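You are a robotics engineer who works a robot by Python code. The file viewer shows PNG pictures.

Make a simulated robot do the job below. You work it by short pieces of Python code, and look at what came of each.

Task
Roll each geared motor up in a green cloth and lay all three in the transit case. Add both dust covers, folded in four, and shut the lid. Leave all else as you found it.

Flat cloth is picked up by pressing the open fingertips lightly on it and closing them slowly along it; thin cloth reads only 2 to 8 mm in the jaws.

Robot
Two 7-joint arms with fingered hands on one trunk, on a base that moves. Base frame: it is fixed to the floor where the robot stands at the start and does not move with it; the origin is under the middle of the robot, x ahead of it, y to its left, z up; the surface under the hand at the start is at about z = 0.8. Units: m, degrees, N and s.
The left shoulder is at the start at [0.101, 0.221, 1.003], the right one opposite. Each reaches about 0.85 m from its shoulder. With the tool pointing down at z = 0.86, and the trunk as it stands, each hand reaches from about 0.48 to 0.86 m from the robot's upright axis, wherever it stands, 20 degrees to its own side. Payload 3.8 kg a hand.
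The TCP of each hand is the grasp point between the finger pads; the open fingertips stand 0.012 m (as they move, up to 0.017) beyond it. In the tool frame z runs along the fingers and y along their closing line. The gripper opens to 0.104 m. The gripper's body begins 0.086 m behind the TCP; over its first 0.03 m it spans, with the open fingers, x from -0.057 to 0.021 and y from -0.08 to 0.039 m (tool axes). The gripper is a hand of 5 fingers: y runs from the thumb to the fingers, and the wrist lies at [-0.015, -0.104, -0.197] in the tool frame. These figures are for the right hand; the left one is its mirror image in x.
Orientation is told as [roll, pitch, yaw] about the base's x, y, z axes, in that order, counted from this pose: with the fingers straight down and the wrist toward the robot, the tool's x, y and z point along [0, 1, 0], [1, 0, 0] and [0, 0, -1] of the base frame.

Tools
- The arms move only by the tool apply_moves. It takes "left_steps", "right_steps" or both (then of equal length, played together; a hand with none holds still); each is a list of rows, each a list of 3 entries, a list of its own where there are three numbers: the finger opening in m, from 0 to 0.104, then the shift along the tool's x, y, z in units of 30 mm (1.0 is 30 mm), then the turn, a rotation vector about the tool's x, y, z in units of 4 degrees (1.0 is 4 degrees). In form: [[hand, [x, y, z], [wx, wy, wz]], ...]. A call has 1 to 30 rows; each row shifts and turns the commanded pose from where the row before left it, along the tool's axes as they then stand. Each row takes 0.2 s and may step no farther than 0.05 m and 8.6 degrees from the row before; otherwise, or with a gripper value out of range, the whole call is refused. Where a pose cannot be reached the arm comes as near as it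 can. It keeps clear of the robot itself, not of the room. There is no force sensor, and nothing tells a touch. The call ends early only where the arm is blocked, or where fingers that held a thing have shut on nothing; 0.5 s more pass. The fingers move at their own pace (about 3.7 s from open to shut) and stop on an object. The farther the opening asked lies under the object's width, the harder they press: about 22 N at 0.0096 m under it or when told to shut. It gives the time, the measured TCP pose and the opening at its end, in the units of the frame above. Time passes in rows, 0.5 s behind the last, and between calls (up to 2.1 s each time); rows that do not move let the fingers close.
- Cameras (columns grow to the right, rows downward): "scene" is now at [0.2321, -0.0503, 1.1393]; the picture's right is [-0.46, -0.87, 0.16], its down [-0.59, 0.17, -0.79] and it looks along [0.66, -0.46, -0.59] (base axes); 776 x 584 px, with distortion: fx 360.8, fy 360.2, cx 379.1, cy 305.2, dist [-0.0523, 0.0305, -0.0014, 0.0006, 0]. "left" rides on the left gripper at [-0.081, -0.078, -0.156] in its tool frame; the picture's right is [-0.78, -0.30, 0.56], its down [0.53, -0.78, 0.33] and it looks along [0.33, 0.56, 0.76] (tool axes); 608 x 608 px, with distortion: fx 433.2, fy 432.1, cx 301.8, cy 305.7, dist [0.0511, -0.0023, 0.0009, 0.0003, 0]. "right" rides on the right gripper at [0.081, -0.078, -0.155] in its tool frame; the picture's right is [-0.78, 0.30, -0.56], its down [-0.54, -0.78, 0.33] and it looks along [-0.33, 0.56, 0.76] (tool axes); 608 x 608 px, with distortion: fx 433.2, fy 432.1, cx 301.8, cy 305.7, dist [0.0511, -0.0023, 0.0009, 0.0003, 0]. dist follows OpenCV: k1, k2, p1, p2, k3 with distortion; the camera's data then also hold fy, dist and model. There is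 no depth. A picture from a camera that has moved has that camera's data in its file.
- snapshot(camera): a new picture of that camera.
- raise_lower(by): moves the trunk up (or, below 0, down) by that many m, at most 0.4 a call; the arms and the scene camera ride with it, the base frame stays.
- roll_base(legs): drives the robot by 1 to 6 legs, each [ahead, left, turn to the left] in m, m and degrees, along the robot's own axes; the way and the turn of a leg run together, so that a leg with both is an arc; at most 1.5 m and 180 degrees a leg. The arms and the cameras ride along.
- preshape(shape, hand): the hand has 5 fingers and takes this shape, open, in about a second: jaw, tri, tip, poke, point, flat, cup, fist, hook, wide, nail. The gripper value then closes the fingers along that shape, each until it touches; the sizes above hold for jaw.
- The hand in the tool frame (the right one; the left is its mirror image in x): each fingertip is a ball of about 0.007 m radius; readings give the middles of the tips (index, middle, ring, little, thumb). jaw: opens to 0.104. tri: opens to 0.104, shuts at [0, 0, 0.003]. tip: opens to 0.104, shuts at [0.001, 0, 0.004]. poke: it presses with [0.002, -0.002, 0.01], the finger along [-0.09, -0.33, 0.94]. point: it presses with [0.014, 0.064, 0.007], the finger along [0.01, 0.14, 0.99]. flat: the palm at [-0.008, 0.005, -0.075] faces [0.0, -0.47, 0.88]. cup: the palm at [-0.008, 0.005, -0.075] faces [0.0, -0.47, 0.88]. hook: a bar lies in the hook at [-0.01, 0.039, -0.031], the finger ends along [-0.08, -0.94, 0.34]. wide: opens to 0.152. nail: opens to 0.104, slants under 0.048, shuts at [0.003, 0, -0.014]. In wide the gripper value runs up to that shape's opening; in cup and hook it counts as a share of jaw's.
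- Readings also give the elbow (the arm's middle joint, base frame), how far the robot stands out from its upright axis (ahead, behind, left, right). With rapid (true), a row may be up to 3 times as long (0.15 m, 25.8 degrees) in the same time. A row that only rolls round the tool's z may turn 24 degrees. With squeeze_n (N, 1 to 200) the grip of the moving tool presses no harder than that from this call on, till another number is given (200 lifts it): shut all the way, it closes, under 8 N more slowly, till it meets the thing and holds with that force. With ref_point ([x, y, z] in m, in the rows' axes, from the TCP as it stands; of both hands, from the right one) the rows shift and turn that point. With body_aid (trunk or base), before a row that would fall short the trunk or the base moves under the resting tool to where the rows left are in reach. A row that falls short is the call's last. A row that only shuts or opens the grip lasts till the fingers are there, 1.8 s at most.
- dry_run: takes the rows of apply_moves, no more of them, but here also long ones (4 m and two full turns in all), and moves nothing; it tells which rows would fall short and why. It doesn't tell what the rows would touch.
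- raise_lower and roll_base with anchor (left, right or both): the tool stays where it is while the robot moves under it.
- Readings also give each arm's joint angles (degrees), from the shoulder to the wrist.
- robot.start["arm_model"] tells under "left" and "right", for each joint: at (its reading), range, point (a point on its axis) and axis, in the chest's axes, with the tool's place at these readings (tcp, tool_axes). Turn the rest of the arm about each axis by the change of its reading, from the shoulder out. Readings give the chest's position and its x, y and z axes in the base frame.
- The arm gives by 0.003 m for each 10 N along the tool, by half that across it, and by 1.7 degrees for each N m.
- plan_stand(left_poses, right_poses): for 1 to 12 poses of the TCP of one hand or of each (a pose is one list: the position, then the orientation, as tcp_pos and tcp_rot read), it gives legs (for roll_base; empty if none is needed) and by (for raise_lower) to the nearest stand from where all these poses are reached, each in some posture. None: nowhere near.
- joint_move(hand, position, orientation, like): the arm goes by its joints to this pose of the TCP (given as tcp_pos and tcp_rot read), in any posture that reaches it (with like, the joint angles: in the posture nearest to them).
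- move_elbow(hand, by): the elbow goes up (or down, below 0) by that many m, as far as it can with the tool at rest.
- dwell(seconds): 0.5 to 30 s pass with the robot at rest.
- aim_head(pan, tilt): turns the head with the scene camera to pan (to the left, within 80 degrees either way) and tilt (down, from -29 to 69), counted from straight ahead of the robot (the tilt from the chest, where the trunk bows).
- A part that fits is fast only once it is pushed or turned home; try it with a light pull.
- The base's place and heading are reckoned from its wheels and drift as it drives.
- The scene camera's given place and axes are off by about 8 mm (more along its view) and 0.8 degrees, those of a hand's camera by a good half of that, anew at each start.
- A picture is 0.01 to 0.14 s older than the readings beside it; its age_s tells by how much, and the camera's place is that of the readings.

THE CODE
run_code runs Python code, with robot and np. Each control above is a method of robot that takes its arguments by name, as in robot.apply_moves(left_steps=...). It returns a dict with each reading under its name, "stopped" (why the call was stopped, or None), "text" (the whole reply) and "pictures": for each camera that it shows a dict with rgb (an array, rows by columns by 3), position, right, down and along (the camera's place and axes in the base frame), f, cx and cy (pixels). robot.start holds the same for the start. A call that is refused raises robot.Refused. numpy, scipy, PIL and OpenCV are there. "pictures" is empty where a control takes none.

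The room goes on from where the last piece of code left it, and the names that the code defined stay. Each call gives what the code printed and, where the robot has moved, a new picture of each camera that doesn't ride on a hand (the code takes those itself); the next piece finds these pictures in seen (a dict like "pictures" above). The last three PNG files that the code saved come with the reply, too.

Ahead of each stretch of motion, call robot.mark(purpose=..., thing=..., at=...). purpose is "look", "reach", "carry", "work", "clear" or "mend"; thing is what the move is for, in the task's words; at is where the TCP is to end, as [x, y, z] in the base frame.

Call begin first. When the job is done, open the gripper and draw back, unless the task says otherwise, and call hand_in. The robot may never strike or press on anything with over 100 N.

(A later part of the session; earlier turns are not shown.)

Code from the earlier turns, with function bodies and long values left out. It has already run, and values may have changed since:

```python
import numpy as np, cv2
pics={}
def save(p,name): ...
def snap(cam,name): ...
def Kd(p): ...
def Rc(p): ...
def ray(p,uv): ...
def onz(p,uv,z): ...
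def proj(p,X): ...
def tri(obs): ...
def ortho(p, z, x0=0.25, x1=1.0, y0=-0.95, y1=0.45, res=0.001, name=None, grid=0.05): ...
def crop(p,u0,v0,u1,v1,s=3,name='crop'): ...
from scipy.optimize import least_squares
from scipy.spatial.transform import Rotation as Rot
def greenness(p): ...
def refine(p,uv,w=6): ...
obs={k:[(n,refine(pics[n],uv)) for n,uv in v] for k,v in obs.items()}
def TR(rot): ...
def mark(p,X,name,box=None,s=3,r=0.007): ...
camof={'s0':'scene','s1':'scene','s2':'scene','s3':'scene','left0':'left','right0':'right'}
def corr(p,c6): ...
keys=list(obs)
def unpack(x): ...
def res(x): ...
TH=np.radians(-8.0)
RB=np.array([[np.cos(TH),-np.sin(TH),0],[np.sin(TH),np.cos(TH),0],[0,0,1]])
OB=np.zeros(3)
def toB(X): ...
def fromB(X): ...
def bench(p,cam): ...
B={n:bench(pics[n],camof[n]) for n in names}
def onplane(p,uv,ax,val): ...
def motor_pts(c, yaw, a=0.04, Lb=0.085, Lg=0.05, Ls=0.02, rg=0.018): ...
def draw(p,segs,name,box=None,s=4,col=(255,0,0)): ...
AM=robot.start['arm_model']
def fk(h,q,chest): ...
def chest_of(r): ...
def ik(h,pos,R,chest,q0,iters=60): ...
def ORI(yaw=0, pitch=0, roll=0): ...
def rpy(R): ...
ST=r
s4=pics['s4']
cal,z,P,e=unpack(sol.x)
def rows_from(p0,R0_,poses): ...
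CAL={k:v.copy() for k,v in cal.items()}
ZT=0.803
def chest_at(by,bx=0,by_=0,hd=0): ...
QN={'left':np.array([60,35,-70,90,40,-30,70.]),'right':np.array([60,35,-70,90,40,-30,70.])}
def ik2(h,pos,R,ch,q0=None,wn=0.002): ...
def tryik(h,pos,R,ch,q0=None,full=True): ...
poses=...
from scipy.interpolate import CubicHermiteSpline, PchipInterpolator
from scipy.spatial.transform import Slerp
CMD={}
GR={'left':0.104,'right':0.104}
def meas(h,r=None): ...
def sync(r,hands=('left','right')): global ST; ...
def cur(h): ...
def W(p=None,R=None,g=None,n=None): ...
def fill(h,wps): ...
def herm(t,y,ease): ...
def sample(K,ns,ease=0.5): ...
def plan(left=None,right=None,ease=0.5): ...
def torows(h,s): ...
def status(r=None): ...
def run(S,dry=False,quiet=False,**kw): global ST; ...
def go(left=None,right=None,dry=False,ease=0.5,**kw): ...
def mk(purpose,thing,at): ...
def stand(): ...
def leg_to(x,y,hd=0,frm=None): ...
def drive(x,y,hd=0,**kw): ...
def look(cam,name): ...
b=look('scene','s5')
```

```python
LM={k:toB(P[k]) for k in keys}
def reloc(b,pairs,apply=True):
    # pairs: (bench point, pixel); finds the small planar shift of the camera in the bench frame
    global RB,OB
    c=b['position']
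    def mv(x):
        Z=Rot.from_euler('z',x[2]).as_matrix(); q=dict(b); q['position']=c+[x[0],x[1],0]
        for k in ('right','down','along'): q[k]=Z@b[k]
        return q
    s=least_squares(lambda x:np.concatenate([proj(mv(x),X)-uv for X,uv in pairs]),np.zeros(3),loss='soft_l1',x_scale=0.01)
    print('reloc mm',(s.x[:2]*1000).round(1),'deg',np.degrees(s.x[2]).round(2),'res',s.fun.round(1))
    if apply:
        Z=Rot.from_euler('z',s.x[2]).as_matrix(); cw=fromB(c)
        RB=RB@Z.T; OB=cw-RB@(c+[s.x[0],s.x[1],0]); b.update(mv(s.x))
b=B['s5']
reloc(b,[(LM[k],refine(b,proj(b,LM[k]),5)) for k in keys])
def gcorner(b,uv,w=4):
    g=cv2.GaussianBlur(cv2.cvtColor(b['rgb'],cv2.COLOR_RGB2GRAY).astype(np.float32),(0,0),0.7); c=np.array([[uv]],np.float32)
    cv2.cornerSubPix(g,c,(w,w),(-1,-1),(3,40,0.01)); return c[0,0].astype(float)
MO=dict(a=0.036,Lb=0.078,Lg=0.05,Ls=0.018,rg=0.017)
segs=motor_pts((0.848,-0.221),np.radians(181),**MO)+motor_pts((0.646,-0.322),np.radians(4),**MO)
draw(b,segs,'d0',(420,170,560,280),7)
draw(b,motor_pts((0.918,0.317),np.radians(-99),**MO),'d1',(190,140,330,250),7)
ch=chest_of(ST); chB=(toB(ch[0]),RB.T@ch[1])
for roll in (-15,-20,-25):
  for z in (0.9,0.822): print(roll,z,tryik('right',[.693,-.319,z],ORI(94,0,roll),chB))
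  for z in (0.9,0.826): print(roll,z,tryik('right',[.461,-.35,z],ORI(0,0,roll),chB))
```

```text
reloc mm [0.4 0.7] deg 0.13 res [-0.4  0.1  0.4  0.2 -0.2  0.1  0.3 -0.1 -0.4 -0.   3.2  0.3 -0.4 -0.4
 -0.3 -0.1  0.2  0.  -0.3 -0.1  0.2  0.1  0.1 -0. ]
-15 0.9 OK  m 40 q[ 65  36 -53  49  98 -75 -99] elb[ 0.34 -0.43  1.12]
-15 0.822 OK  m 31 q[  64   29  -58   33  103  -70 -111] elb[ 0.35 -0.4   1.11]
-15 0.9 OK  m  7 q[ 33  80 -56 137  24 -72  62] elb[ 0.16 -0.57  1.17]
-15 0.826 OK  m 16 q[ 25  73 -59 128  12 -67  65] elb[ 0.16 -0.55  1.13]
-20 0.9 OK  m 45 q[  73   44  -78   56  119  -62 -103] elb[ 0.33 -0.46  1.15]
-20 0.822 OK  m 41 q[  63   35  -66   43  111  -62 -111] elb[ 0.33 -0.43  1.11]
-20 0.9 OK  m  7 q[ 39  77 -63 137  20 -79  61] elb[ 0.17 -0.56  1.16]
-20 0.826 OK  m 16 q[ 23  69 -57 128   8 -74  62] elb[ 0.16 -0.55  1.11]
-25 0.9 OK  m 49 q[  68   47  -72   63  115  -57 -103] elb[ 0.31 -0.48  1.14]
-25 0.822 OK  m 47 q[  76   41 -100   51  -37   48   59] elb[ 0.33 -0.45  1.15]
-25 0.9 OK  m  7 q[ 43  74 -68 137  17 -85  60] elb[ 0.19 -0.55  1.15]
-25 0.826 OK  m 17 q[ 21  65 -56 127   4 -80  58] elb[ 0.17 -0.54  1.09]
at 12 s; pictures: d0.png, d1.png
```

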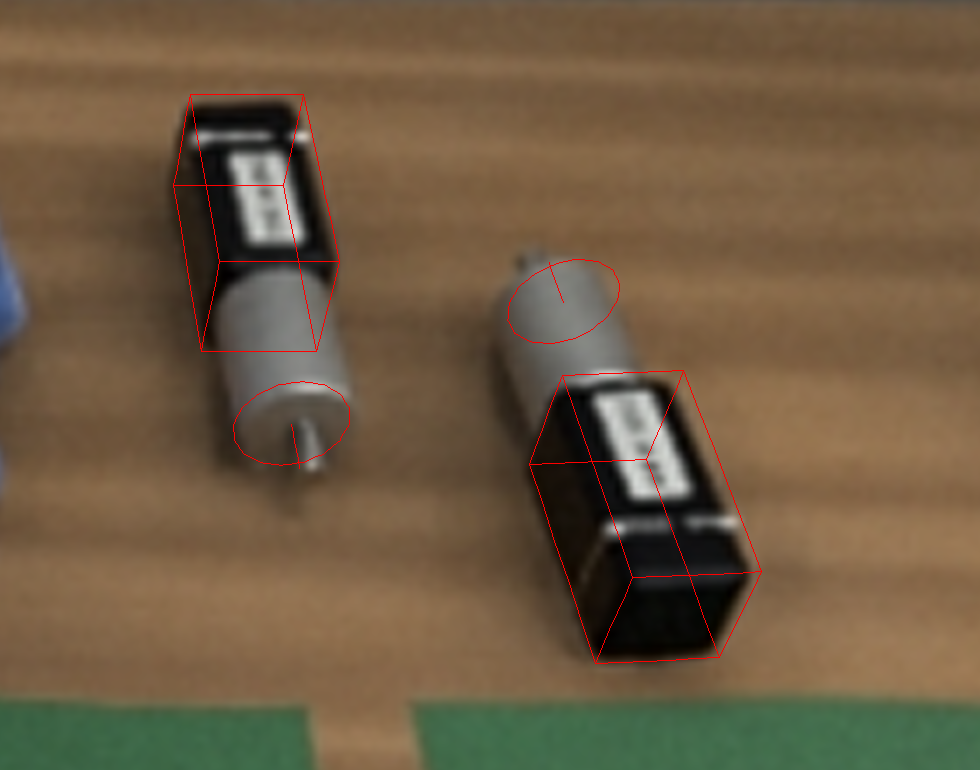

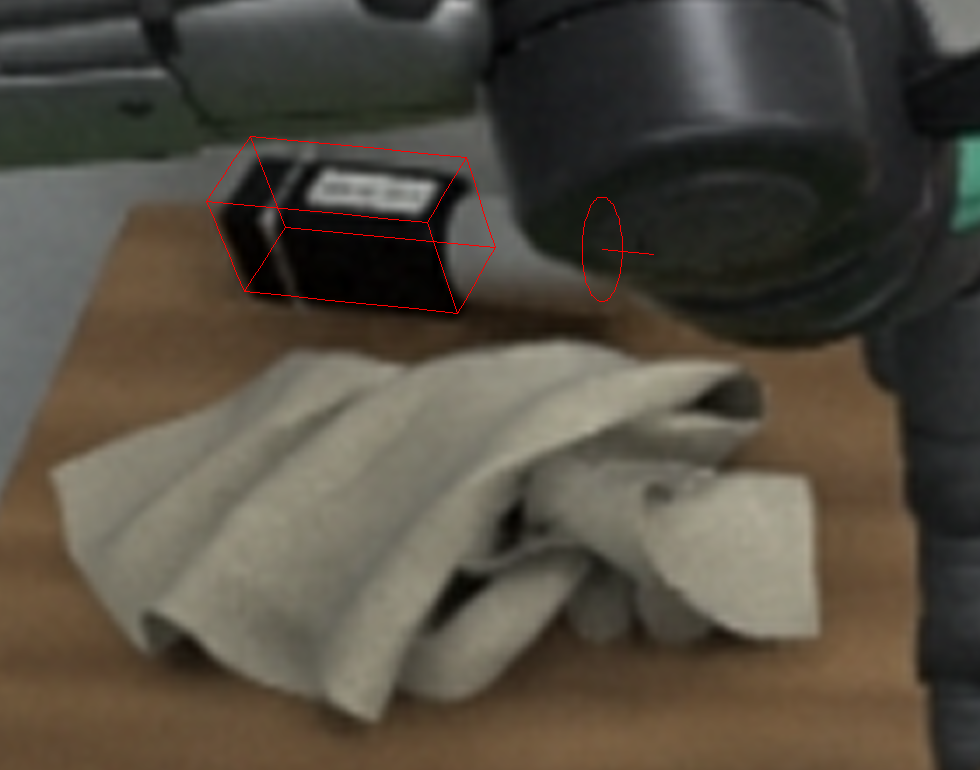

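```python
def jmove(h,p,R,like):
    r=robot.joint_move(hand=h,position=[float(v) for v in fromB(p)],orientation=[float(v) for v in rpy(RB@R)],like=[float(v) for v in like]); sync(r,[h]); CMD[h]=(fromB(p),RB@R); status(); return r
RG2=ORI(95.5,0,-18)
G2=np.array([0.646+0.050,-0.3215+0.0048,ZT+0.0185])
mk('reach','geared motor',G2)
r=jmove('right',G2+[-0.01,0,0.085],RG2,[70,44,-70,56,112,-64,-100])
b=look('right','r1')
draw(b,motor_pts((0.846,-0.2205),np.radians(182),**MO)+motor_pts((0.646,-0.3215),np.radians(5.5),**MO),'d0',None,2)
```

```text
left B [0.6021 0.0207 0.9665] err [ 0.4 -0.1 -0.2] ang 0.0 w 0.1036 q [ 89  40 -95 108  48 -72  77] elb [0.35 0.33 1.21]
right B [ 0.6864 -0.3166  0.9063] err [ 0.4  0.1 -0.2] ang 0.3 w 0.1036 q [  68   42  -66   56  110  -69 -100] elb [ 0.32 -0.46  1.14]
t 15.3 stopped None
at 15 s; pictures: scene, r1.png, d0.png
```

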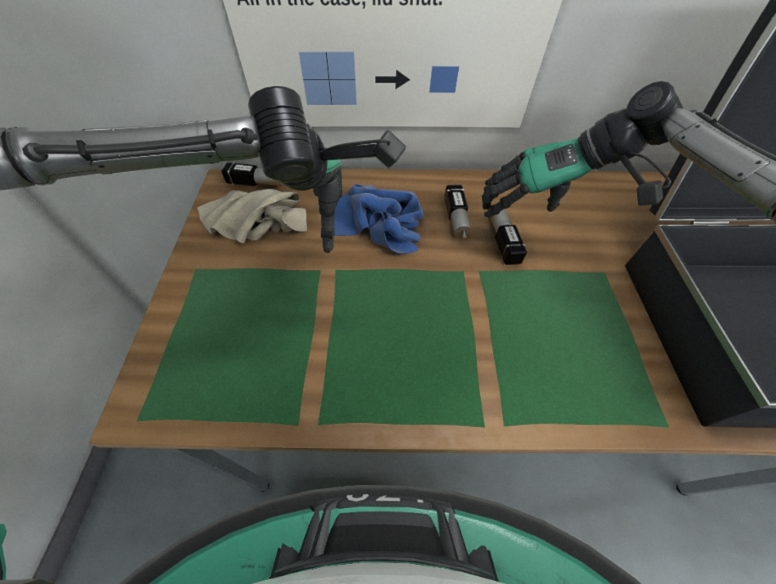

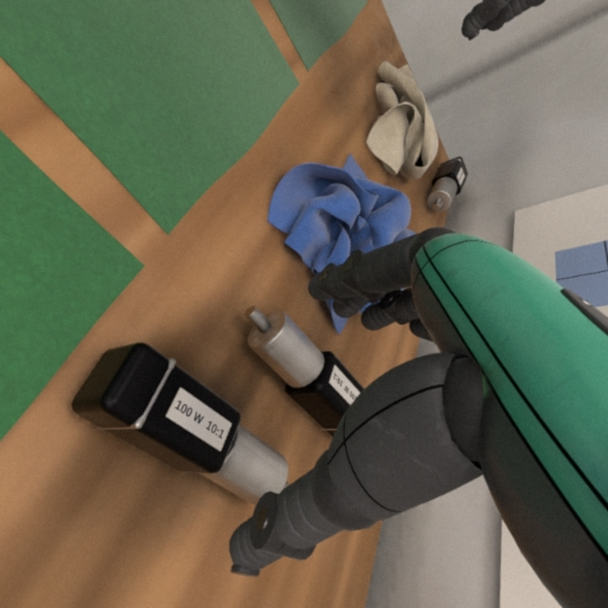

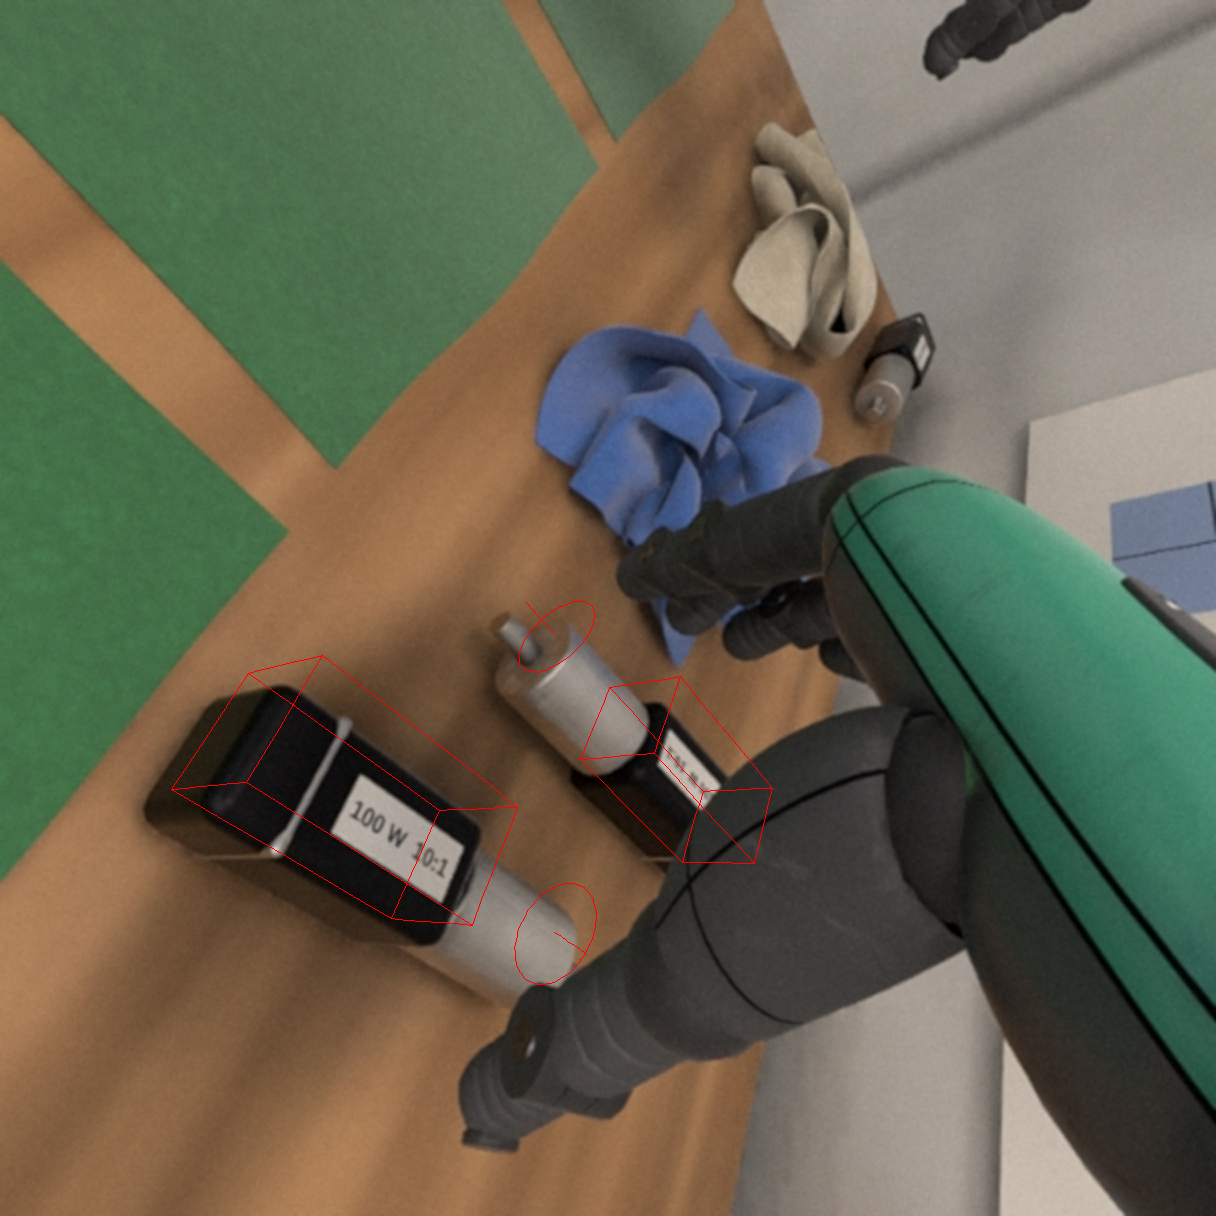

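```python
b=B['r1']; s6=look('scene','s6')
for k,uv in (('Cfl',(144,265)),('Bfr',(168,234)),('Bfl',(299,83)),('Afr',(307,72))):
    u=refine(b,uv,4); print(k,u.round(1),proj(b,LM[k]).round(1),onz(b,u,LM[k][2]).round(4),LM[k].round(4))
print('poster',proj(b,[0.9622,0.2208,0.9075]),gcorner(b,(515,210)))
def tipsB(h,r=None):
    r=r or ST; p,R=meas(h,r); return toB(p+np.array(r[h+'_fingertips'])@R.T)
mark(s6,tipsB('right'),'m0',(460,130,600,270),7)
mark(b,tipsB('left'),'m1',(430,0,560,80),7)
crop(b,60,290,380,520,3,'c1')
```

```text
Cfl [143.6 265.4] [158.6 248.9] [ 0.6266 -0.2643  0.8055] [ 0.6267 -0.2487  0.8055]
Bfr [167.8 233.7] [182.3 219.1] [ 0.6248 -0.2358  0.8055] [ 0.6256 -0.2191  0.8055]
Bfl [299.1  83.3] [310.  72.] [ 6.251e-01 -1.000e-04  8.055e-01] [0.6259 0.0297 0.8055]
Afr [307.8  70.3] [318.7  59.2] [0.6232 0.0274 0.8055] [0.6242 0.0592 0.8055]
poster [526.93739147 201.79707266] [514.35662842 211.6746521 ]
at 15 s; pictures: m0.png, m1.png, c1.png
```

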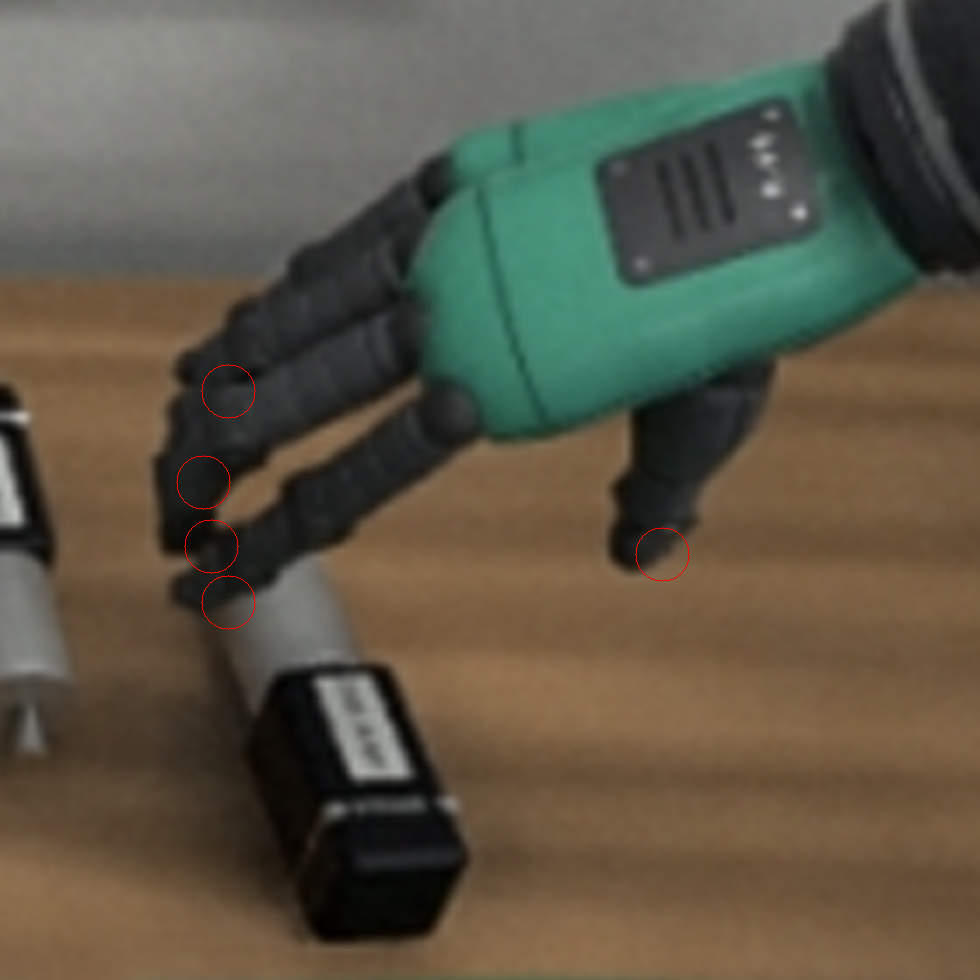

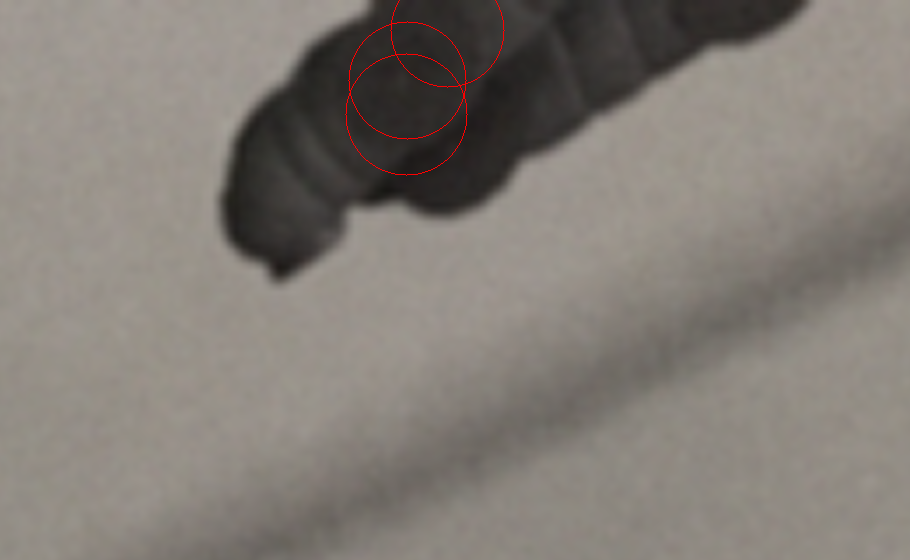

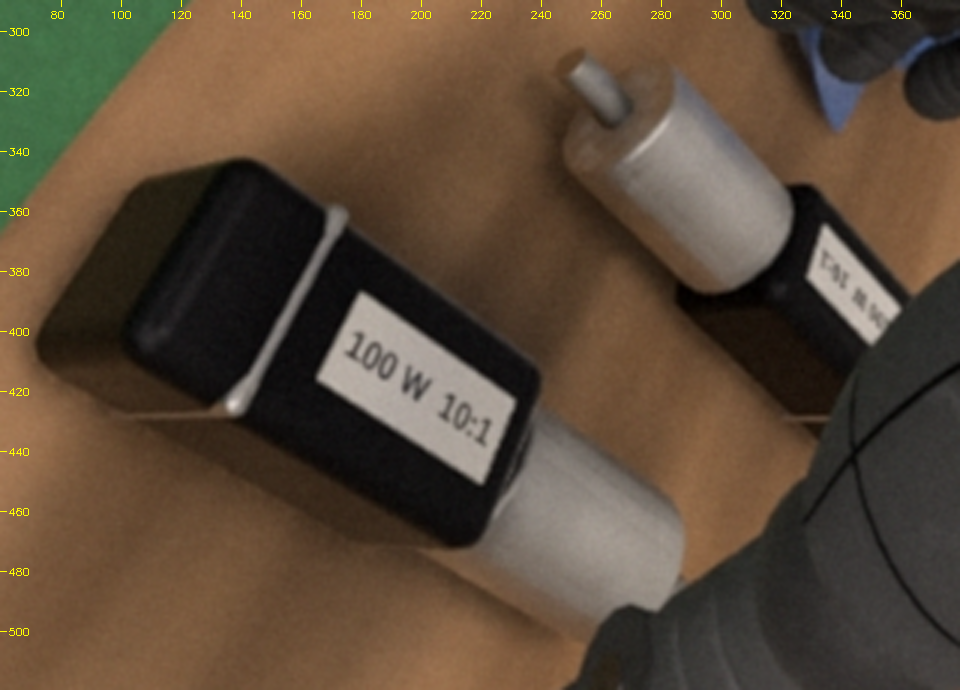

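```python
STATE={n:robot.start for n in ['s0','s1','s2','s3','left0','right0']}
st5=dict(ST); 
STAND={n:0 for n in ['s0','s1','s2','s3','left0','right0','s4']}; STAND.update(s5=1,s6=1,r1=1); STATE.update(r1=st5,s6=st5)
Z8=Rot.from_euler('z',TH).as_matrix()
FR={0:(Z8,np.zeros(3)),1:(RB.copy(),OB.copy())}   # nominal bench frame per stand
OBS=[(n,k,uv,0.8) for k in keys for n,uv in obs[k]]
for k in keys:
    if k!='Cfr': OBS.append(('s5',k,refine(B['s5'],proj(B['s5'],LM[k]),5),0.8))
OBS+=[('r1','Cfl',(143.6,265.4),.8),('r1','Bfr',(167.8,233.7),.8),('r1','Bfl',(299.1,83.3),.8),('r1','Afr',(307.8,70.3),.8)]
PT={k:LM[k].copy() for k in keys}; FLAT=set(keys)
def addpt(k,lst,sd=1.0):
    PT[k]=tri([(B[n],uv) for n,uv in lst])[0]
    for n,uv in lst: OBS.append((n,k,np.array(uv,float),sd))
B['s4']=corr(pics['s4'],CAL['scene']); B['s4']['position']=B['s4']['position']@Z8
for k in ('right','down','along'): B['s4'][k]=B['s4'][k]@Z8
addpt('pbr',[('s0',(403,172)),('right0',(483,181)),('s1',(503,377)),('s4',gcorner(s4,(601,122))),('s5',gcorner(B['s5'],(521,126)))],1.2)
addpt('pbl',[('s0',(82,157)),('left0',(204,30)),('s2',(499,123)),('s4',gcorner(s4,(348,103))),('r1',(514.5,211))],1.2)
c6=lambda u,v:((u+.5)/7+460-.5-.07,(v+.5)/7+130-.5-.07)
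c3=lambda u,v:(u/3+60-.33,v/3+290-.33)
c0=lambda u,v:(u/6+320-.42,v/6+200-.42)
for k,a,b_,c_ in (('l1',(356,783),(316,380),(645,416)),('l2',(414,777),(361,290),(700,408)),('l3',(313,678),(482,486),(583,342)),('l4',(367,673),(517,399),(630,334))): pass
addpt('m2a',[('s6',c6(414,777)),('r1',c3(316,380)),('s0',c0(700,408))],.8)
addpt('m2b',[('s6',c6(356,783)),('r1',c3(361,290)),('s0',c0(648,417))],.8)
addpt('m2c',[('s6',c6(367,673)),('r1',c3(482,486)),('s0',c0(630,334))],.8)
addpt('m2d',[('s6',c6(313,678)),('r1',c3(517,399)),('s0',c0(583,342))],.8)
addpt('m1a',[('s0',(365.5,239.3)),('right0',(342,212.5)),('r1',c3(806,275))],.8)
TIP=[('s0','right',0,(435.4,214.4),1.5),('s0','right',1,(449.3,214.3),1.5),('s0','right',2,(464,209.6),1.5),('s0','right',4,(535.5,283.5),2),
('left0','left',0,(281.3,278.8),2),('left0','left',1,(257.8,298.8),2),('left0','left',2,(228.3,311.8),2),('right0','right',0,(321.3,286.3),2),('right0','right',1,(345.3,303.8),2),
('s6','right',4,c6(640,543),1),('s6','right',0,c6(205,585),1),('r1','left',0,(430+283/7,207/7),1.5)]
def armerr(st,h,dq):
    key=(id(st),h)
    if key not in _AC:
        _,_,pts,axs=fk(h,st[h+'_joint angles'],chest_of(st)); _AC[key]=(pts,axs,st)
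    pts,axs,_=_AC[key]; w=(axs*dq[:,None]).sum(0); t=-(np.cross(axs,pts)*dq[:,None]).sum(0)
    return w,t   # X' = X + w x X + t
_AC={}
PAR=dict(scene=CAL['scene'].copy(),left=CAL['left'].copy(),right=CAL['right'].copy(),qleft=np.zeros(7),qright=np.zeros(7),z=np.array([0.805]))
def camworld(p,cam,st,par):
    q=corr(p,par[cam])
    if cam!='scene':
        w,t=armerr(st,cam,par['q'+cam]); Z=Rot.from_rotvec(w).as_matrix()
        q['position']=q['position']+np.cross(w,q['position'])+t
        for k in ('right','down','along'): q[k]=Z@q[k]
    return q
def BA(show=True):
    global PAR
    par0=dict(PAR); 
    for s in FR:
        if s: par0.setdefault('st%d'%s,np.zeros(3))
    for k,X in PT.items(): par0['p'+k]=X[:2].copy() if k in FLAT else X.copy()
    nm=sorted({o[0] for o in OBS}|{o[0] for o in TIP})
    for n in nm:
        if camof[n]!='scene': par0.setdefault('e'+n,np.zeros(6))
    ks=list(par0); sz=np.cumsum([0]+[len(par0[k]) for k in ks])
    un=lambda x:{k:x[sz[i]:sz[i+1]] for i,k in enumerate(ks)}
    def f(x):
        par=un(x); r=[]; cw={}
        for n in nm:
            q=camworld(pics[n],camof[n],STATE.get(n),par); cw[n]=q
        for n in nm:
            oo=[o for o in OBS if o[0]==n]
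            if not oo: continue
            X=np.array([np.r_[par['p'+o[1]],par['z']] if o[1] in FLAT else par['p'+o[1]] for o in oo])
            R_,O_=FR[STAND[n]]
            if STAND[n]: d=par['st%d'%STAND[n]]; X=X@Rot.from_euler('z',d[2]).as_matrix().T+[d[0],d[1],0]
            q=cw[n] if camof[n]=='scene' else corr(cw[n],par['e'+n])
            r+=list(((proj(q,X@R_.T+O_)-np.array([o[2] for o in oo]))/np.array([[o[3]] for o in oo])).ravel())
        for n,h,i,uv,sd in TIP:
            st=STATE[n]; p,R=meas(h,st); X=p+R@np.array(st[h+'_fingertips'][i]); w,t=armerr(st,h,par['q'+h])
            r+=list((proj(cw[n],X+np.cross(w,X)+t)-uv)/sd)
        r+=list(par['scene'][:3]/[.005,.005,.008])+list(par['scene'][3:]/np.radians(.6))
        for c in ('left','right'): r+=list(par[c][:3]/.003)+list(par[c][3:]/np.radians(.4))+list(par['q'+c]/np.radians(.35))
        for n in nm:
            if camof[n]!='scene': r+=list(par['e'+n][:3]/.0008)+list(par['e'+n][3:]/np.radians(.15))
        return np.array(r)
    s=least_squares(f,np.concatenate([par0[k] for k in ks]),loss='soft_l1',x_scale=0.01,max_nfev=30); par=un(s.x)
    for k in PT: PT[k]=np.r_[par['p'+k],par['z']] if k in FLAT else par['p'+k].copy()
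    PAR={k:v.copy() for k,v in par.items() if not (k[0]=='p')}
    if show:
        print('cost',s.cost,'z',par['z'],'maxres',np.abs(s.fun).max())
        for c in ('scene','left','right'): print(c,par[c][:3].round(4),np.degrees(par[c][3:]).round(2))
        for c in ('left','right'): print('dq',c,np.degrees(par['q'+c]).round(2))
        print({k:v.round(4) for k,v in par.items() if k.startswith('st')})
    return s
s=BA()
for k in PT: print(k,PT[k].round(4))
def tcperr(h,st=None):
    st=st or ST; w,t=armerr(st,h,PAR['q'+h]); p=np.array(st[h+'_tcp_pos']); return (np.cross(w,p)+t)@RB, np.degrees(w@RB)
print(tcperr('right'),tcperr('left'),tcperr('right',robot.start))
```

```text
cost 14.972076531785923 z [0.80326743] maxres 2.0448827429234786
scene [ 0.0009  0.0013 -0.0116] [-0.55 -0.5  -0.54]
left [-0.0003  0.0011  0.0061] [ 0.13  0.09 -0.05]
right [ 0.     -0.0023 -0.0005] [0.2  0.29 0.65]
dq left [-0.32 -0.12 -0.13 -0.11 -0.02  0.25  0.01]
dq right [ 0.07 -0.4   0.3   0.24  0.33 -0.3   0.21]
{'st1': array([-0.0003,  0.0002, -0.0004])}
Afl [0.6274 0.3094 0.8033]
Afr [0.6257 0.0593 0.8033]
Bfl [0.6274 0.0295 0.8033]
Bfr [ 0.627  -0.2201  0.8033]
Cfl [ 0.6285 -0.2499  0.8033]
Cfr [ 0.6269 -0.4998  0.8033]
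Cnr [ 0.3279 -0.4961  0.8033]
Cnl [ 0.3295 -0.2466  0.8033]
Bnr [ 0.3279 -0.2167  0.8033]
Bnl [0.3288 0.0328 0.8033]
Anr [0.327  0.0626 0.8033]
Anl [0.3284 0.3116 0.8033]
pbr [ 0.9637 -0.368   0.9048]
pbl [0.964  0.2211 0.9033]
m2a [ 0.6742 -0.3262  0.8406]
m2b [ 0.6729 -0.3093  0.8397]
m2c [ 0.7145 -0.322   0.8405]
m2d [ 0.7126 -0.3055  0.8406]
m1a [ 0.7763 -0.2297  0.8405]
(array([4.08084449e-05, 7.42925112e-03, 3.50771449e-03]), array([0.74478502, 0.07012414, 0.4860541 ])) (array([-0.00130506, -0.00108948, -0.00357136]), array([-0.08801662,  0.32056375, -0.16099891])) (array([-2.46686327e-03,  1.47020143e-03, -2.08747133e-06]), array([0.321845  , 0.18053116, 0.16887423]))
at 15 s; pictures: none, as the robot has not moved
```

```python
ZT=0.801; ZC=0.803
MO=dict(a=0.038,Lb=0.079,Lg=0.05,Ls=0.018,rg=0.0175)
def err_q(h,q,ch):
    p,R,pts,axs=fk(h,q,ch); return (np.cross(axs,p-pts)*PAR['q'+h][:,None]).sum(0)
ERR={h:err_q(h,ST[h+'_joint angles'],chest_of(ST)) for h in ('left','right')}
def sync(r,hands=('left','right')):
    global ST; ST=r
    for h in hands: CMD[h]=meas(h,r); ERR[h]=err_q(h,r[h+'_joint angles'],chest_of(r))
def cur(h): return toB(CMD[h][0]+ERR[h]),RB.T@CMD[h][1]
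def track(h,s):
    ch=chest_of(ST); q=np.array(ST[h+'_joint angles'],float); rng=np.array(AM[h]['range']); mid=rng.mean(1); half=(rng[:,1]-rng[:,0])/2
    out=[]
    for p1,R1,g in s:
        pos=fromB(p1); R=RB@R1
        for it in range(5):
            p,Rr,pts,axs=fk(h,q,ch); er=np.r_[pos-p,0.2*Rot.from_matrix(R@Rr.T).as_rotvec()]
            J=np.vstack([np.cross(axs,p-pts).T,0.2*axs.T]); Jp=J.T@np.linalg.inv(J@J.T+2e-4*np.eye(6))
            u=(q-mid)/half; dq=Jp@er+(np.eye(7)-Jp@J)@(-0.03*u**7); dq*=min(1,0.3/np.abs(dq).max())
            q=np.clip(q+np.degrees(dq),rng[:,0]+1,rng[:,1]-1)
        out.append((q.copy(),err_q(h,q,ch)))
    return out
def told(h,s):
    tr=track(h,s); e0=err_q(h,ST[h+'_joint angles'],chest_of(ST)); n=len(s); p0=cur(h)[0]; out=[]; es=[]; dist=0
    for (p,R,g),(q,e) in zip(s,tr):
        dist+=np.linalg.norm(p-p0); p0=p
        ee=e+(ERR[h]-e0)*max(0,1-dist/0.06); es.append(ee)
        out.append((fromB(p)-ee,RB@R,min(max(g,0),0.104)))
    return out,es
def true(h,r=None):
    r=r or ST; p,R=meas(h,r); return toB(p+err_q(h,r[h+'_joint angles'],chest_of(r))),RB.T@R
def status(r=None):
    r=r or ST
    for h in ('left','right'):
        p,R=meas(h,r); pc,Rc_=CMD[h]
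        print(h,'B',true(h,r)[0].round(4),'lag',((p-pc)@RB*1000).round(1),'ang',round(np.degrees(Rot.from_matrix(R@Rc_.T).magnitude()),1),'w',r[h+'_width'],'q',np.round(r[h+'_joint angles']).astype(int),'elb',toB(r[h+'_elbow']).round(2))
    print('t',r['time_s'],'stopped',r['stopped'])
def run(S,dry=False,quiet=False,**kw):
    global ST
    n=len(next(iter(S.values()))); T={h:told(h,s) for h,s in S.items()}
    if dry:
        step=int(np.ceil(n/30)); idx=list(range(step-1,n,step)); idx[-1]=n-1
        t=robot.dry_run(**{h+'_steps':rows_from(*CMD[h],[T[h][0][j] for j in idx]) for h in S})['text']
        print(n,'rows:',' | '.join(l[:400] for l in t.split('\n') if 'fingertips at' not in l)); return 'short' not in t
    k=int(np.ceil(n/30)); cuts=np.linspace(0,n,k+1).round().astype(int)
    for a,b in zip(cuts[:-1],cuts[1:]):
        r=robot.apply_moves(**{h+'_steps':rows_from(*CMD[h],T[h][0][a:b]) for h in S},**kw); ST=r
        for h in S: CMD[h]=T[h][0][b-1][:2]; GR[h]=T[h][0][b-1][2]; ERR[h]=T[h][1][b-1]
        if r['stopped'] or 'short' in r['text']:
            print('!!',r['stopped'],[l for l in r['text'].split('\n') if 'short' in l]); status(); sync(r,list(S)); raise RuntimeError('stopped')
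    if not quiet: status()
    return r
def look(cam,name):
    r=robot.snapshot(camera=cam); p=r['pictures'][cam]; save(p,name); st=r if 'left_tcp_pos' in r else ST
    STATE[name]=st; camof[name]=cam; STAND[name]=max(FR)
    q=camworld(p,cam,st,PAR); q['position']=toB(q['position'])
    for k in ('right','down','along'): q[k]=q[k]@RB
    B[name]=q; return q
def tipsB(h,r=None):
    r=r or ST; p,R=true(h,r); return p+np.array(r[h+'_fingertips'])@R.T
def grip(left=None,right=None,**kw):
    S={h:[(*cur(h),g)] for h,g in (('left',left),('right',right)) if g is not None}
    global ST
    r=robot.apply_moves(**{h+'_steps':[[float(s[0][2]),[0,0,0],[0,0,0]]] for h,s in S.items()},**kw); ST=r
    for h,s in S.items(): GR[h]=s[0][2]
    status(); return r
LM={k:v.copy() for k,v in PT.items()}
G2=np.array([0.696,-0.3156,ZT+0.020])
mk('reach','geared motor',G2)
S=plan(right=[W(G2+[0,0,0.04],g=0.07,n=4),W(G2,g=0.062,n=5)])
run(S,dry=True); run(S)
b=look('right','r2'); draw(b,motor_pts((0.646,-0.3205),np.radians(5.7),**MO),'d0',None,1); print(tipsB('right').round(4))
```

```text
9 rows: every row is in reach
left B [0.6009 0.0195 0.9629] lag [ 0.5 -0.2 -0.2] ang 0.0 w 0.1036 q [ 89  40 -95 108  48 -72  77] elb [0.35 0.33 1.21]
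right B [ 0.696  -0.3158  0.8204] lag [-0.2 -0.3 -0.5] ang 0.3 w 0.0624 q [  64   30  -63   34  109  -68 -116] elb [ 0.35 -0.41  1.11]
t 17.6 stopped None
[[ 0.6872 -0.2784  0.8152]
 [ 0.704  -0.276   0.8201]
 [ 0.7176 -0.2741  0.8285]
 [ 0.7283 -0.2718  0.8454]
 [ 0.7012 -0.3549  0.8176]]
at 18 s; pictures: scene, r2.png, d0.png
```

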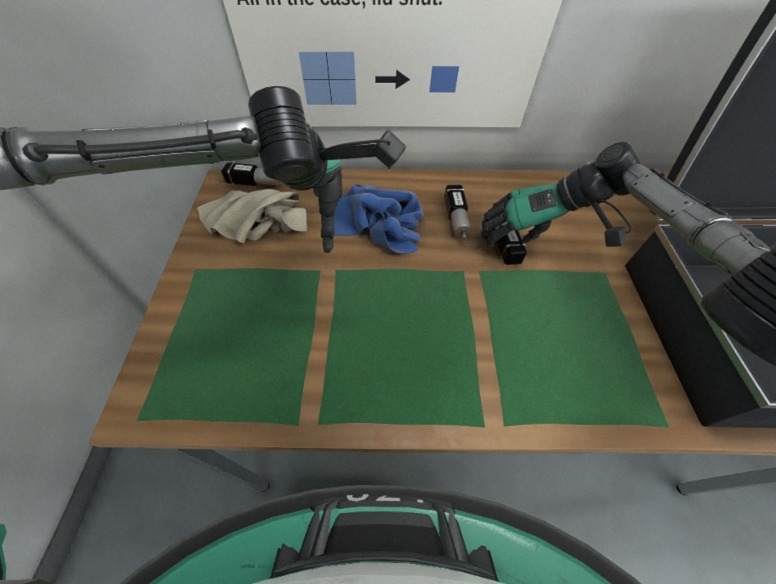

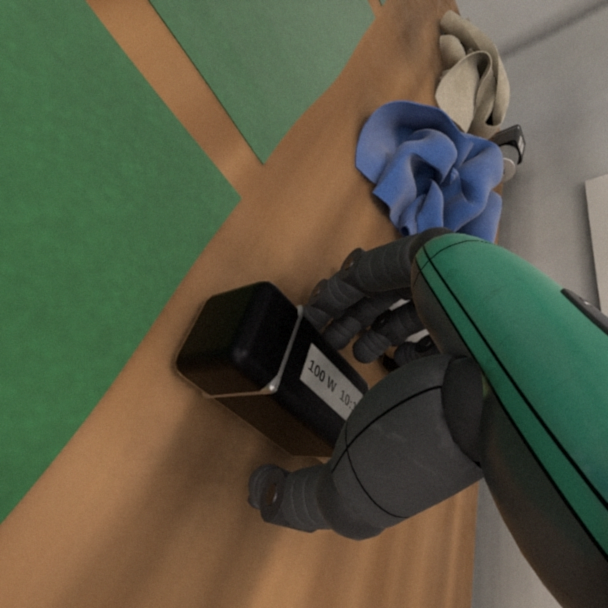

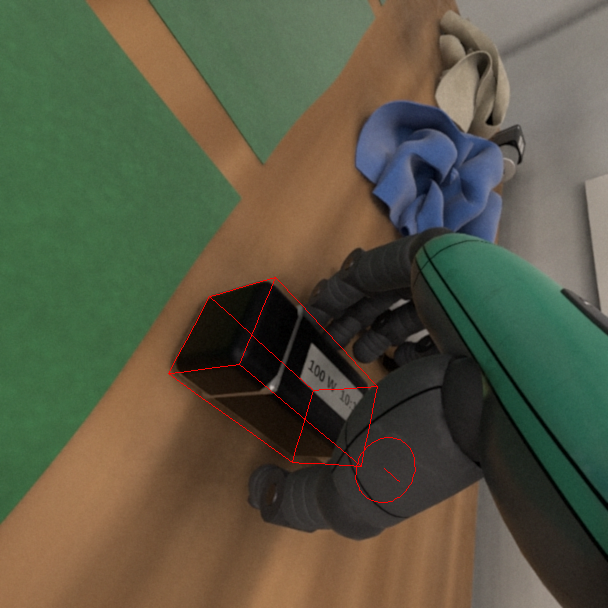

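```python
b=B['r2']
for k in ('Cfl','Bfr'): u=refine(b,proj(b,LM[k]),5); print(k,u,proj(b,LM[k])); OBS.append(('r2',k,u,.8))
mk('reach','geared motor',G2)
grip(right=0.02); print(tipsB('right').round(4))
PC=np.array([0.473,-0.354,ZT+0.023]); RP=ORI(0,0,-18)
mk('carry','geared motor',PC)
S=plan(right=[W(G2+[-0.012,0,0.035],ORI(92,0,-18),n=4),W([0.56,-0.345,ZT+0.065],ORI(35,0,-18),n=8),W(PC+[0,0,0.02],RP,n=6)])
if run(S,dry=True): run(S)
b=look('right','r3'); draw(b,motor_pts((0.473,-0.304),np.radians(-90),**MO),'d0',None,1)
```

```text
Cfl [241.09457397 197.82452393] [241.23646371 197.42194156]
Bfr [262.77236938 164.09204102] [263.56171376 163.2841433 ]
left B [0.6008 0.0196 0.9627] lag [ 0.4 -0.1 -0.4] ang 0.0 w 0.1036 q [ 89  40 -95 108  48 -72  77] elb [0.35 0.33 1.21]
right B [ 0.6964 -0.3159  0.8205] lag [ 0.3 -0.3 -0.4] ang 0.2 w 0.0294 q [  64   31  -63   34  109  -67 -115] elb [ 0.35 -0.41  1.11]
t 19.8 stopped None
[[ 0.6901 -0.2942  0.8144]
 [ 0.706  -0.2921  0.8202]
 [ 0.7197 -0.2918  0.8278]
 [ 0.7316 -0.2941  0.8457]
 [ 0.6985 -0.3409  0.8173]]
18 rows: every row is in reach
left B [0.601  0.0191 0.9626] lag [ 0.6 -0.6 -0.5] ang 0.0 w 0.1036 q [ 89  40 -95 108  48 -72  77] elb [0.35 0.33 1.2 ]
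right B [ 0.4737 -0.3551  0.8444] lag [ 0.7 -1.1  0.5] ang 0.2 w 0.0281 q [ 39  74 -70 129  15 -70  65] elb [ 0.18 -0.56  1.15]
t 24.0 stopped None
at 24 s; pictures: scene, r3.png, d0.png
```

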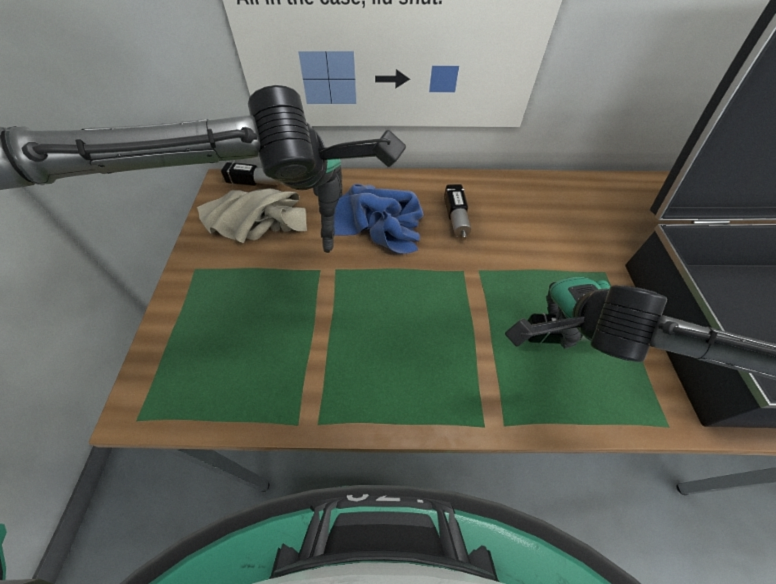

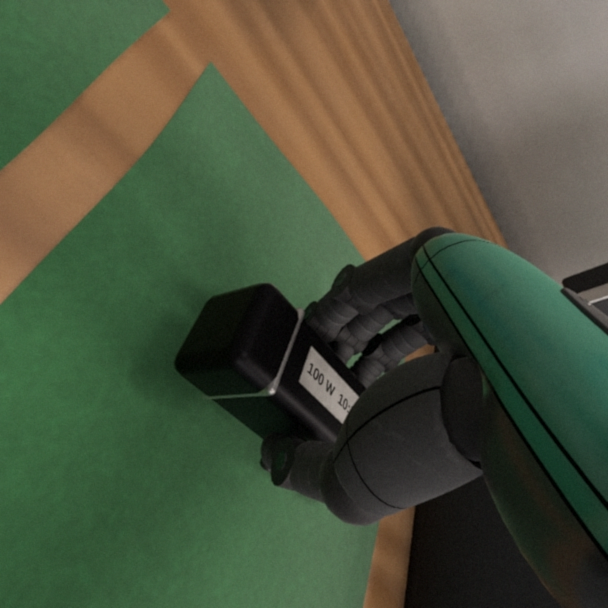

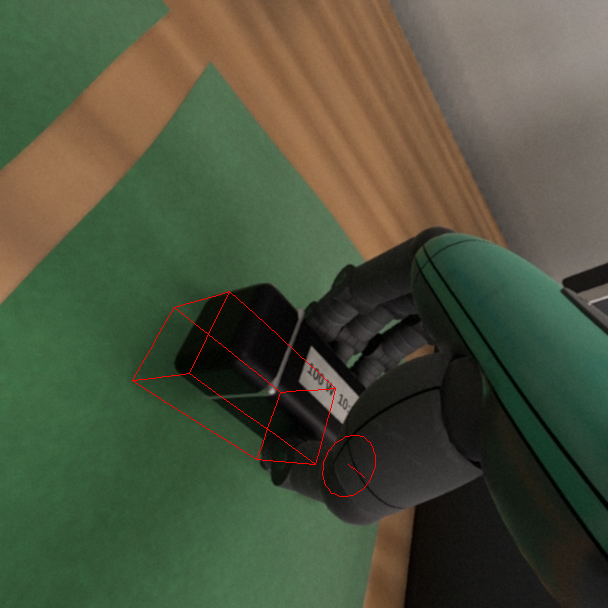

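```python
b=B['r3']
for k in ('Cfl','Bfr'): u=refine(b,proj(b,LM[k]),5); print(k,u,proj(b,LM[k])); OBS.append(('r3',k,u,.8))
mk('carry','geared motor',PC)
go(right=[W(PC,n=4)],quiet=True)
mk('clear','geared motor',PC)
grip(right=0.06)
b=look('right','r4'); draw(b,motor_pts((0.473,-0.304),np.radians(-90),**MO),'d0',None,1)
(sx,sy),_=stand()
for by in (0.0,0.05,0.08):
    ch=chest_at(by,sx,sy,0)
    print(by)
    for t in (15,20): print(' M3',t,tryik('left',[.906,.257,.822],ORI(-7,t),ch))
    for t in (-18,-22): print(' M1',t,tryik('right',[.79,-.222,.822],ORI(92,0,t),ch))
```

```text
Cfl [212.30125427  54.06048965] [212.30125794  54.06048787]
Traceback (most recent call last):
  File "code22", line 3, in <module>
    for k in ('Cfl','Bfr'): u=refine(b,proj(b,LM[k]),5); print(k,u,proj(b,LM[k])); OBS.append(('r3',k,u,.8))
                              ~~~~~~^^^^^^^^^^^^^^^^^^^
  File "code5", line 9, in refine
    cv2.cornerSubPix(g,c,(w,w),(-1,-1),(3,40,0.01)); return c[0,0].astype(float)
    ~~~~~~~~~~~~~~~~^^^^^^^^^^^^^^^^^^^^^^^^^^^^^^^
cv2.error: OpenCV(4.12.0) /io/opencv/modules/imgproc/src/cornersubpix.cpp:99: error: (-215:Assertion failed) Rect(0, 0, src.cols, src.rows).contains(cT) in function 'cornerSubPix'
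at 24 s; pictures: none, as the robot has not moved
```

```python
OBS=[o for o in OBS if o[0]!='r3']
for k,uv in (('Cfl',(212,63)),('Bfr',(169,12))): u=refine(b,uv,4); print(k,u,proj(b,LM[k])); OBS.append(('r3',k,u,.8))
s=BA(); print(tcperr('right'))
LM={k:v.copy() for k,v in PT.items()}
for h in ('left','right'): ERR[h]=err_q(h,ST[h+'_joint angles'],chest_of(ST))
print(cur('right')[0])
```

```text
Cfl [210.31437683  61.39661789] [212.30125794  54.06048787]
Bfr [169.74591064   9.94622421] [169.55720396  -0.57866235]
cost 16.87668509199534 z [0.80295946] maxres 2.133757991790772
scene [ 0.0005  0.0017 -0.0116] [-0.53 -0.49 -0.55]
left [-0.0003  0.0011  0.0064] [ 0.13  0.08 -0.06]
right [ 0.0002 -0.0024 -0.0012] [0.17 0.22 0.84]
dq left [-0.32 -0.11 -0.14 -0.09 -0.02  0.24  0.01]
dq right [ 0.02 -0.36  0.4   0.49  0.1  -0.23  0.29]
{'st1': array([-0.0003,  0.0003, -0.0006])}
(array([0.00116413, 0.00620523, 0.00308713]), array([ 0.70571646, -0.37638912,  0.12211215]))
[ 0.47340561 -0.35248367  0.84521986]
at 24 s; pictures: none, as the robot has not moved
```

```python
mk('carry','geared motor',PC)
go(right=[W(PC,n=4)],quiet=True)
mk('clear','geared motor',PC)
grip(right=0.06)
b=look('right','r4'); draw(b,motor_pts((0.473,-0.304),np.radians(-90),**MO),'d0',None,1)
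(sx,sy),_=stand()
for by in (0.0,0.05,0.08):
    ch=chest_at(by,sx,sy,0)
    print(by)
    for t in (15,20): print(' M3',t,tryik('left',[.906,.257,.822],ORI(-7,t),ch))
    for t in (-18,-22): print(' M1',t,tryik('right',[.79,-.222,.822],ORI(92,0,t),ch))
```

```text
left B [0.6005 0.0196 0.9627] lag [ 0.2 -0.3 -0.4] ang 0.0 w 0.1036 q [ 89  40 -95 108  48 -72  77] elb [0.35 0.33 1.2 ]
right B [ 0.4734 -0.3545  0.8251] lag [ 0.3 -0.7  1.2] ang 0.3 w 0.0617 q [ 39  73 -74 126  12 -68  66] elb [ 0.18 -0.55  1.14]
t 26.4 stopped None
0.0
 M3 15 OK  m 45 q[ 90  32 -47  47  57 -49  -2] elb[0.43 0.3  0.94]
 M3 20 OK  m 52 q[ 85  35 -45  54  55 -45   1] elb[0.42 0.31 0.92]
 M1 -18 OK  m 44 q[101  35 -72  58 108 -71 -79] elb[ 0.43 -0.42  0.98]
 M1 -22 OK  m 46 q[ 96  37 -66  64 102 -69 -79] elb[ 0.43 -0.43  0.96]
0.05
 M3 15 OK  m 28 q[ 87  25 -51  30  64 -40 -12] elb[0.43 0.26 1.  ]
 M3 20 OK  m 38 q[ 83  30 -52  40  63 -35  -6] elb[0.41 0.29 0.98]
 M1 -18 OK  m 44 q[ 88  28 -62  49  99 -71 -86] elb[ 0.42 -0.39  1.  ]
 M1 -22 OK  m 50 q[ 88  32 -66  55 102 -65 -86] elb[ 0.42 -0.41  1.  ]
0.08
 M3 15 NO  m  9 q[ 88  16 -49  11  72 -33 -27] elb[0.43 0.22 1.04]
 M3 20 OK  m 21 q[ 81  20 -40  23  63 -31 -23] elb[0.42 0.25 1.01]
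 M1 -18 OK  m 38 q[ 84  23 -59  40  97 -71 -92] elb[ 0.42 -0.37  1.02]
 M1 -22 OK  m 46 q[ 83  28 -63  48 100 -65 -91] elb[ 0.41 -0.39  1.02]
at 26 s; pictures: scene, r4.png, d0.png
```

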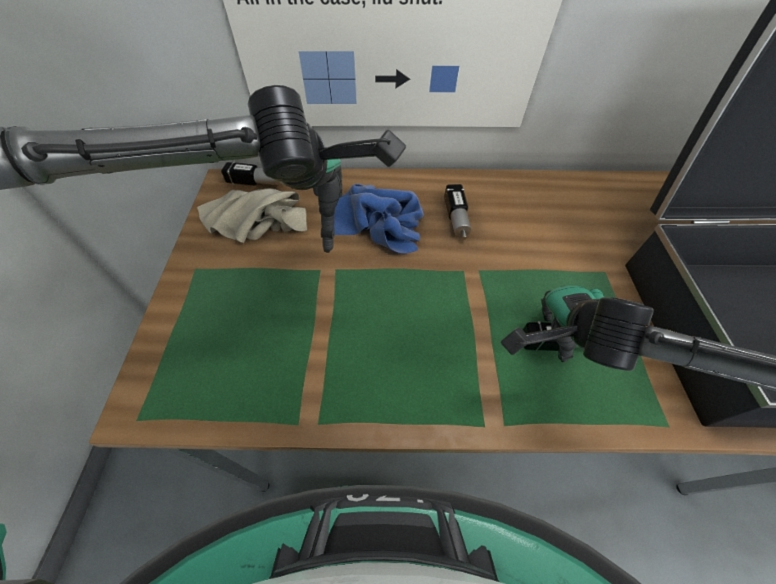

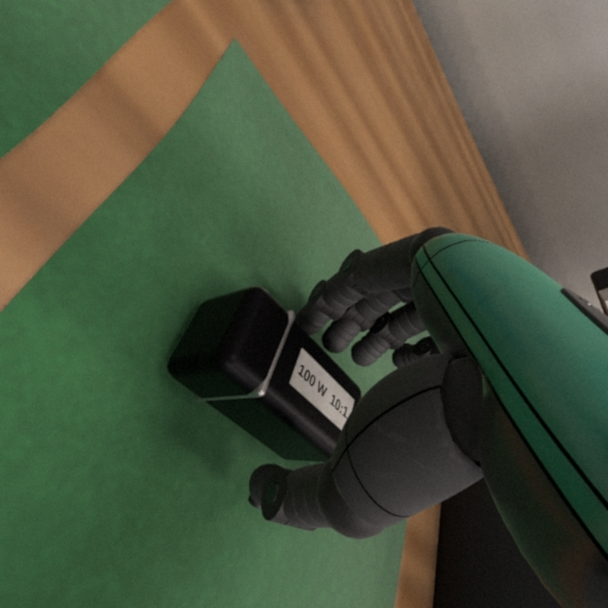

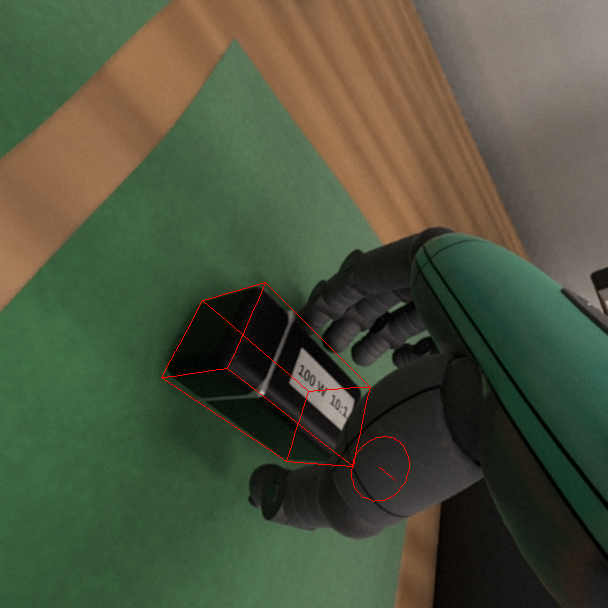

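```python
G1=np.array([0.790,-0.2225,ZT+0.020]); RG1=ORI(92,0,-18)
G3=np.array([0.908,0.258,ZT+0.020]); RG3=ORI(-7,17)
mk('reach','geared motor',G1)
pl=cur('left')[0]
S=plan(right=[W(PC+[0.0,0,0.05],n=3),W([0.56,-0.31,0.99],ORI(35,0,-18),n=6),W([0.68,-0.23,1.07],RG1,n=8)],
       left=[W(pl+[0.005,0.02,0.015],n=3),W([0.66,0.14,1.04],ORI(-4,9),g=0.08,n=6),W([0.76,0.25,1.08],RG3,g=0.056,n=8)])
if run(S,dry=True):
    run(S)
    r=robot.raise_lower(by=-0.16); sync(r); status(); print(r['chest position'],r['chest axes'],r['trunk travel left (down, up)'])
    b=look('scene','s7')
```

```text
17 rows: every row is in reach
left B [0.7597 0.2498 1.0795] lag [-0.3 -0.2 -0.5] ang 0.4 w 0.0554 q [ 93  57 -87  80  69 -42  25] elb [0.29 0.39 1.23]
right B [ 0.6805 -0.2305  1.0703] lag [ 0.3 -0.4  0.3] ang 0.3 w 0.062 q [ 76  40 -56  73  98 -77 -72] elb [ 0.34 -0.45  1.17]
t 31.0 stopped None
left B [0.7593 0.2498 0.9218] lag [0. 0. 0.] ang 0.0 w 0.0554 q [ 72  59 -41  96  56 -59  22] elb [0.32 0.4  0.98]
right B [ 0.6798 -0.2331  0.9124] lag [0. 0. 0.] ang 0.0 w 0.062 q [ 70  38 -30  90  84 -90 -63] elb [ 0.37 -0.45  0.94]
t 33.6 stopped None
[0.1137, -0.0784, 1.0606] [[0.9566, -0.1371, -0.257], [0.1419, 0.9899, 0.0], [0.2544, -0.0365, 0.9664]] [-0.14, 0.316]
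at 34 s; pictures: scene, s7.png
```

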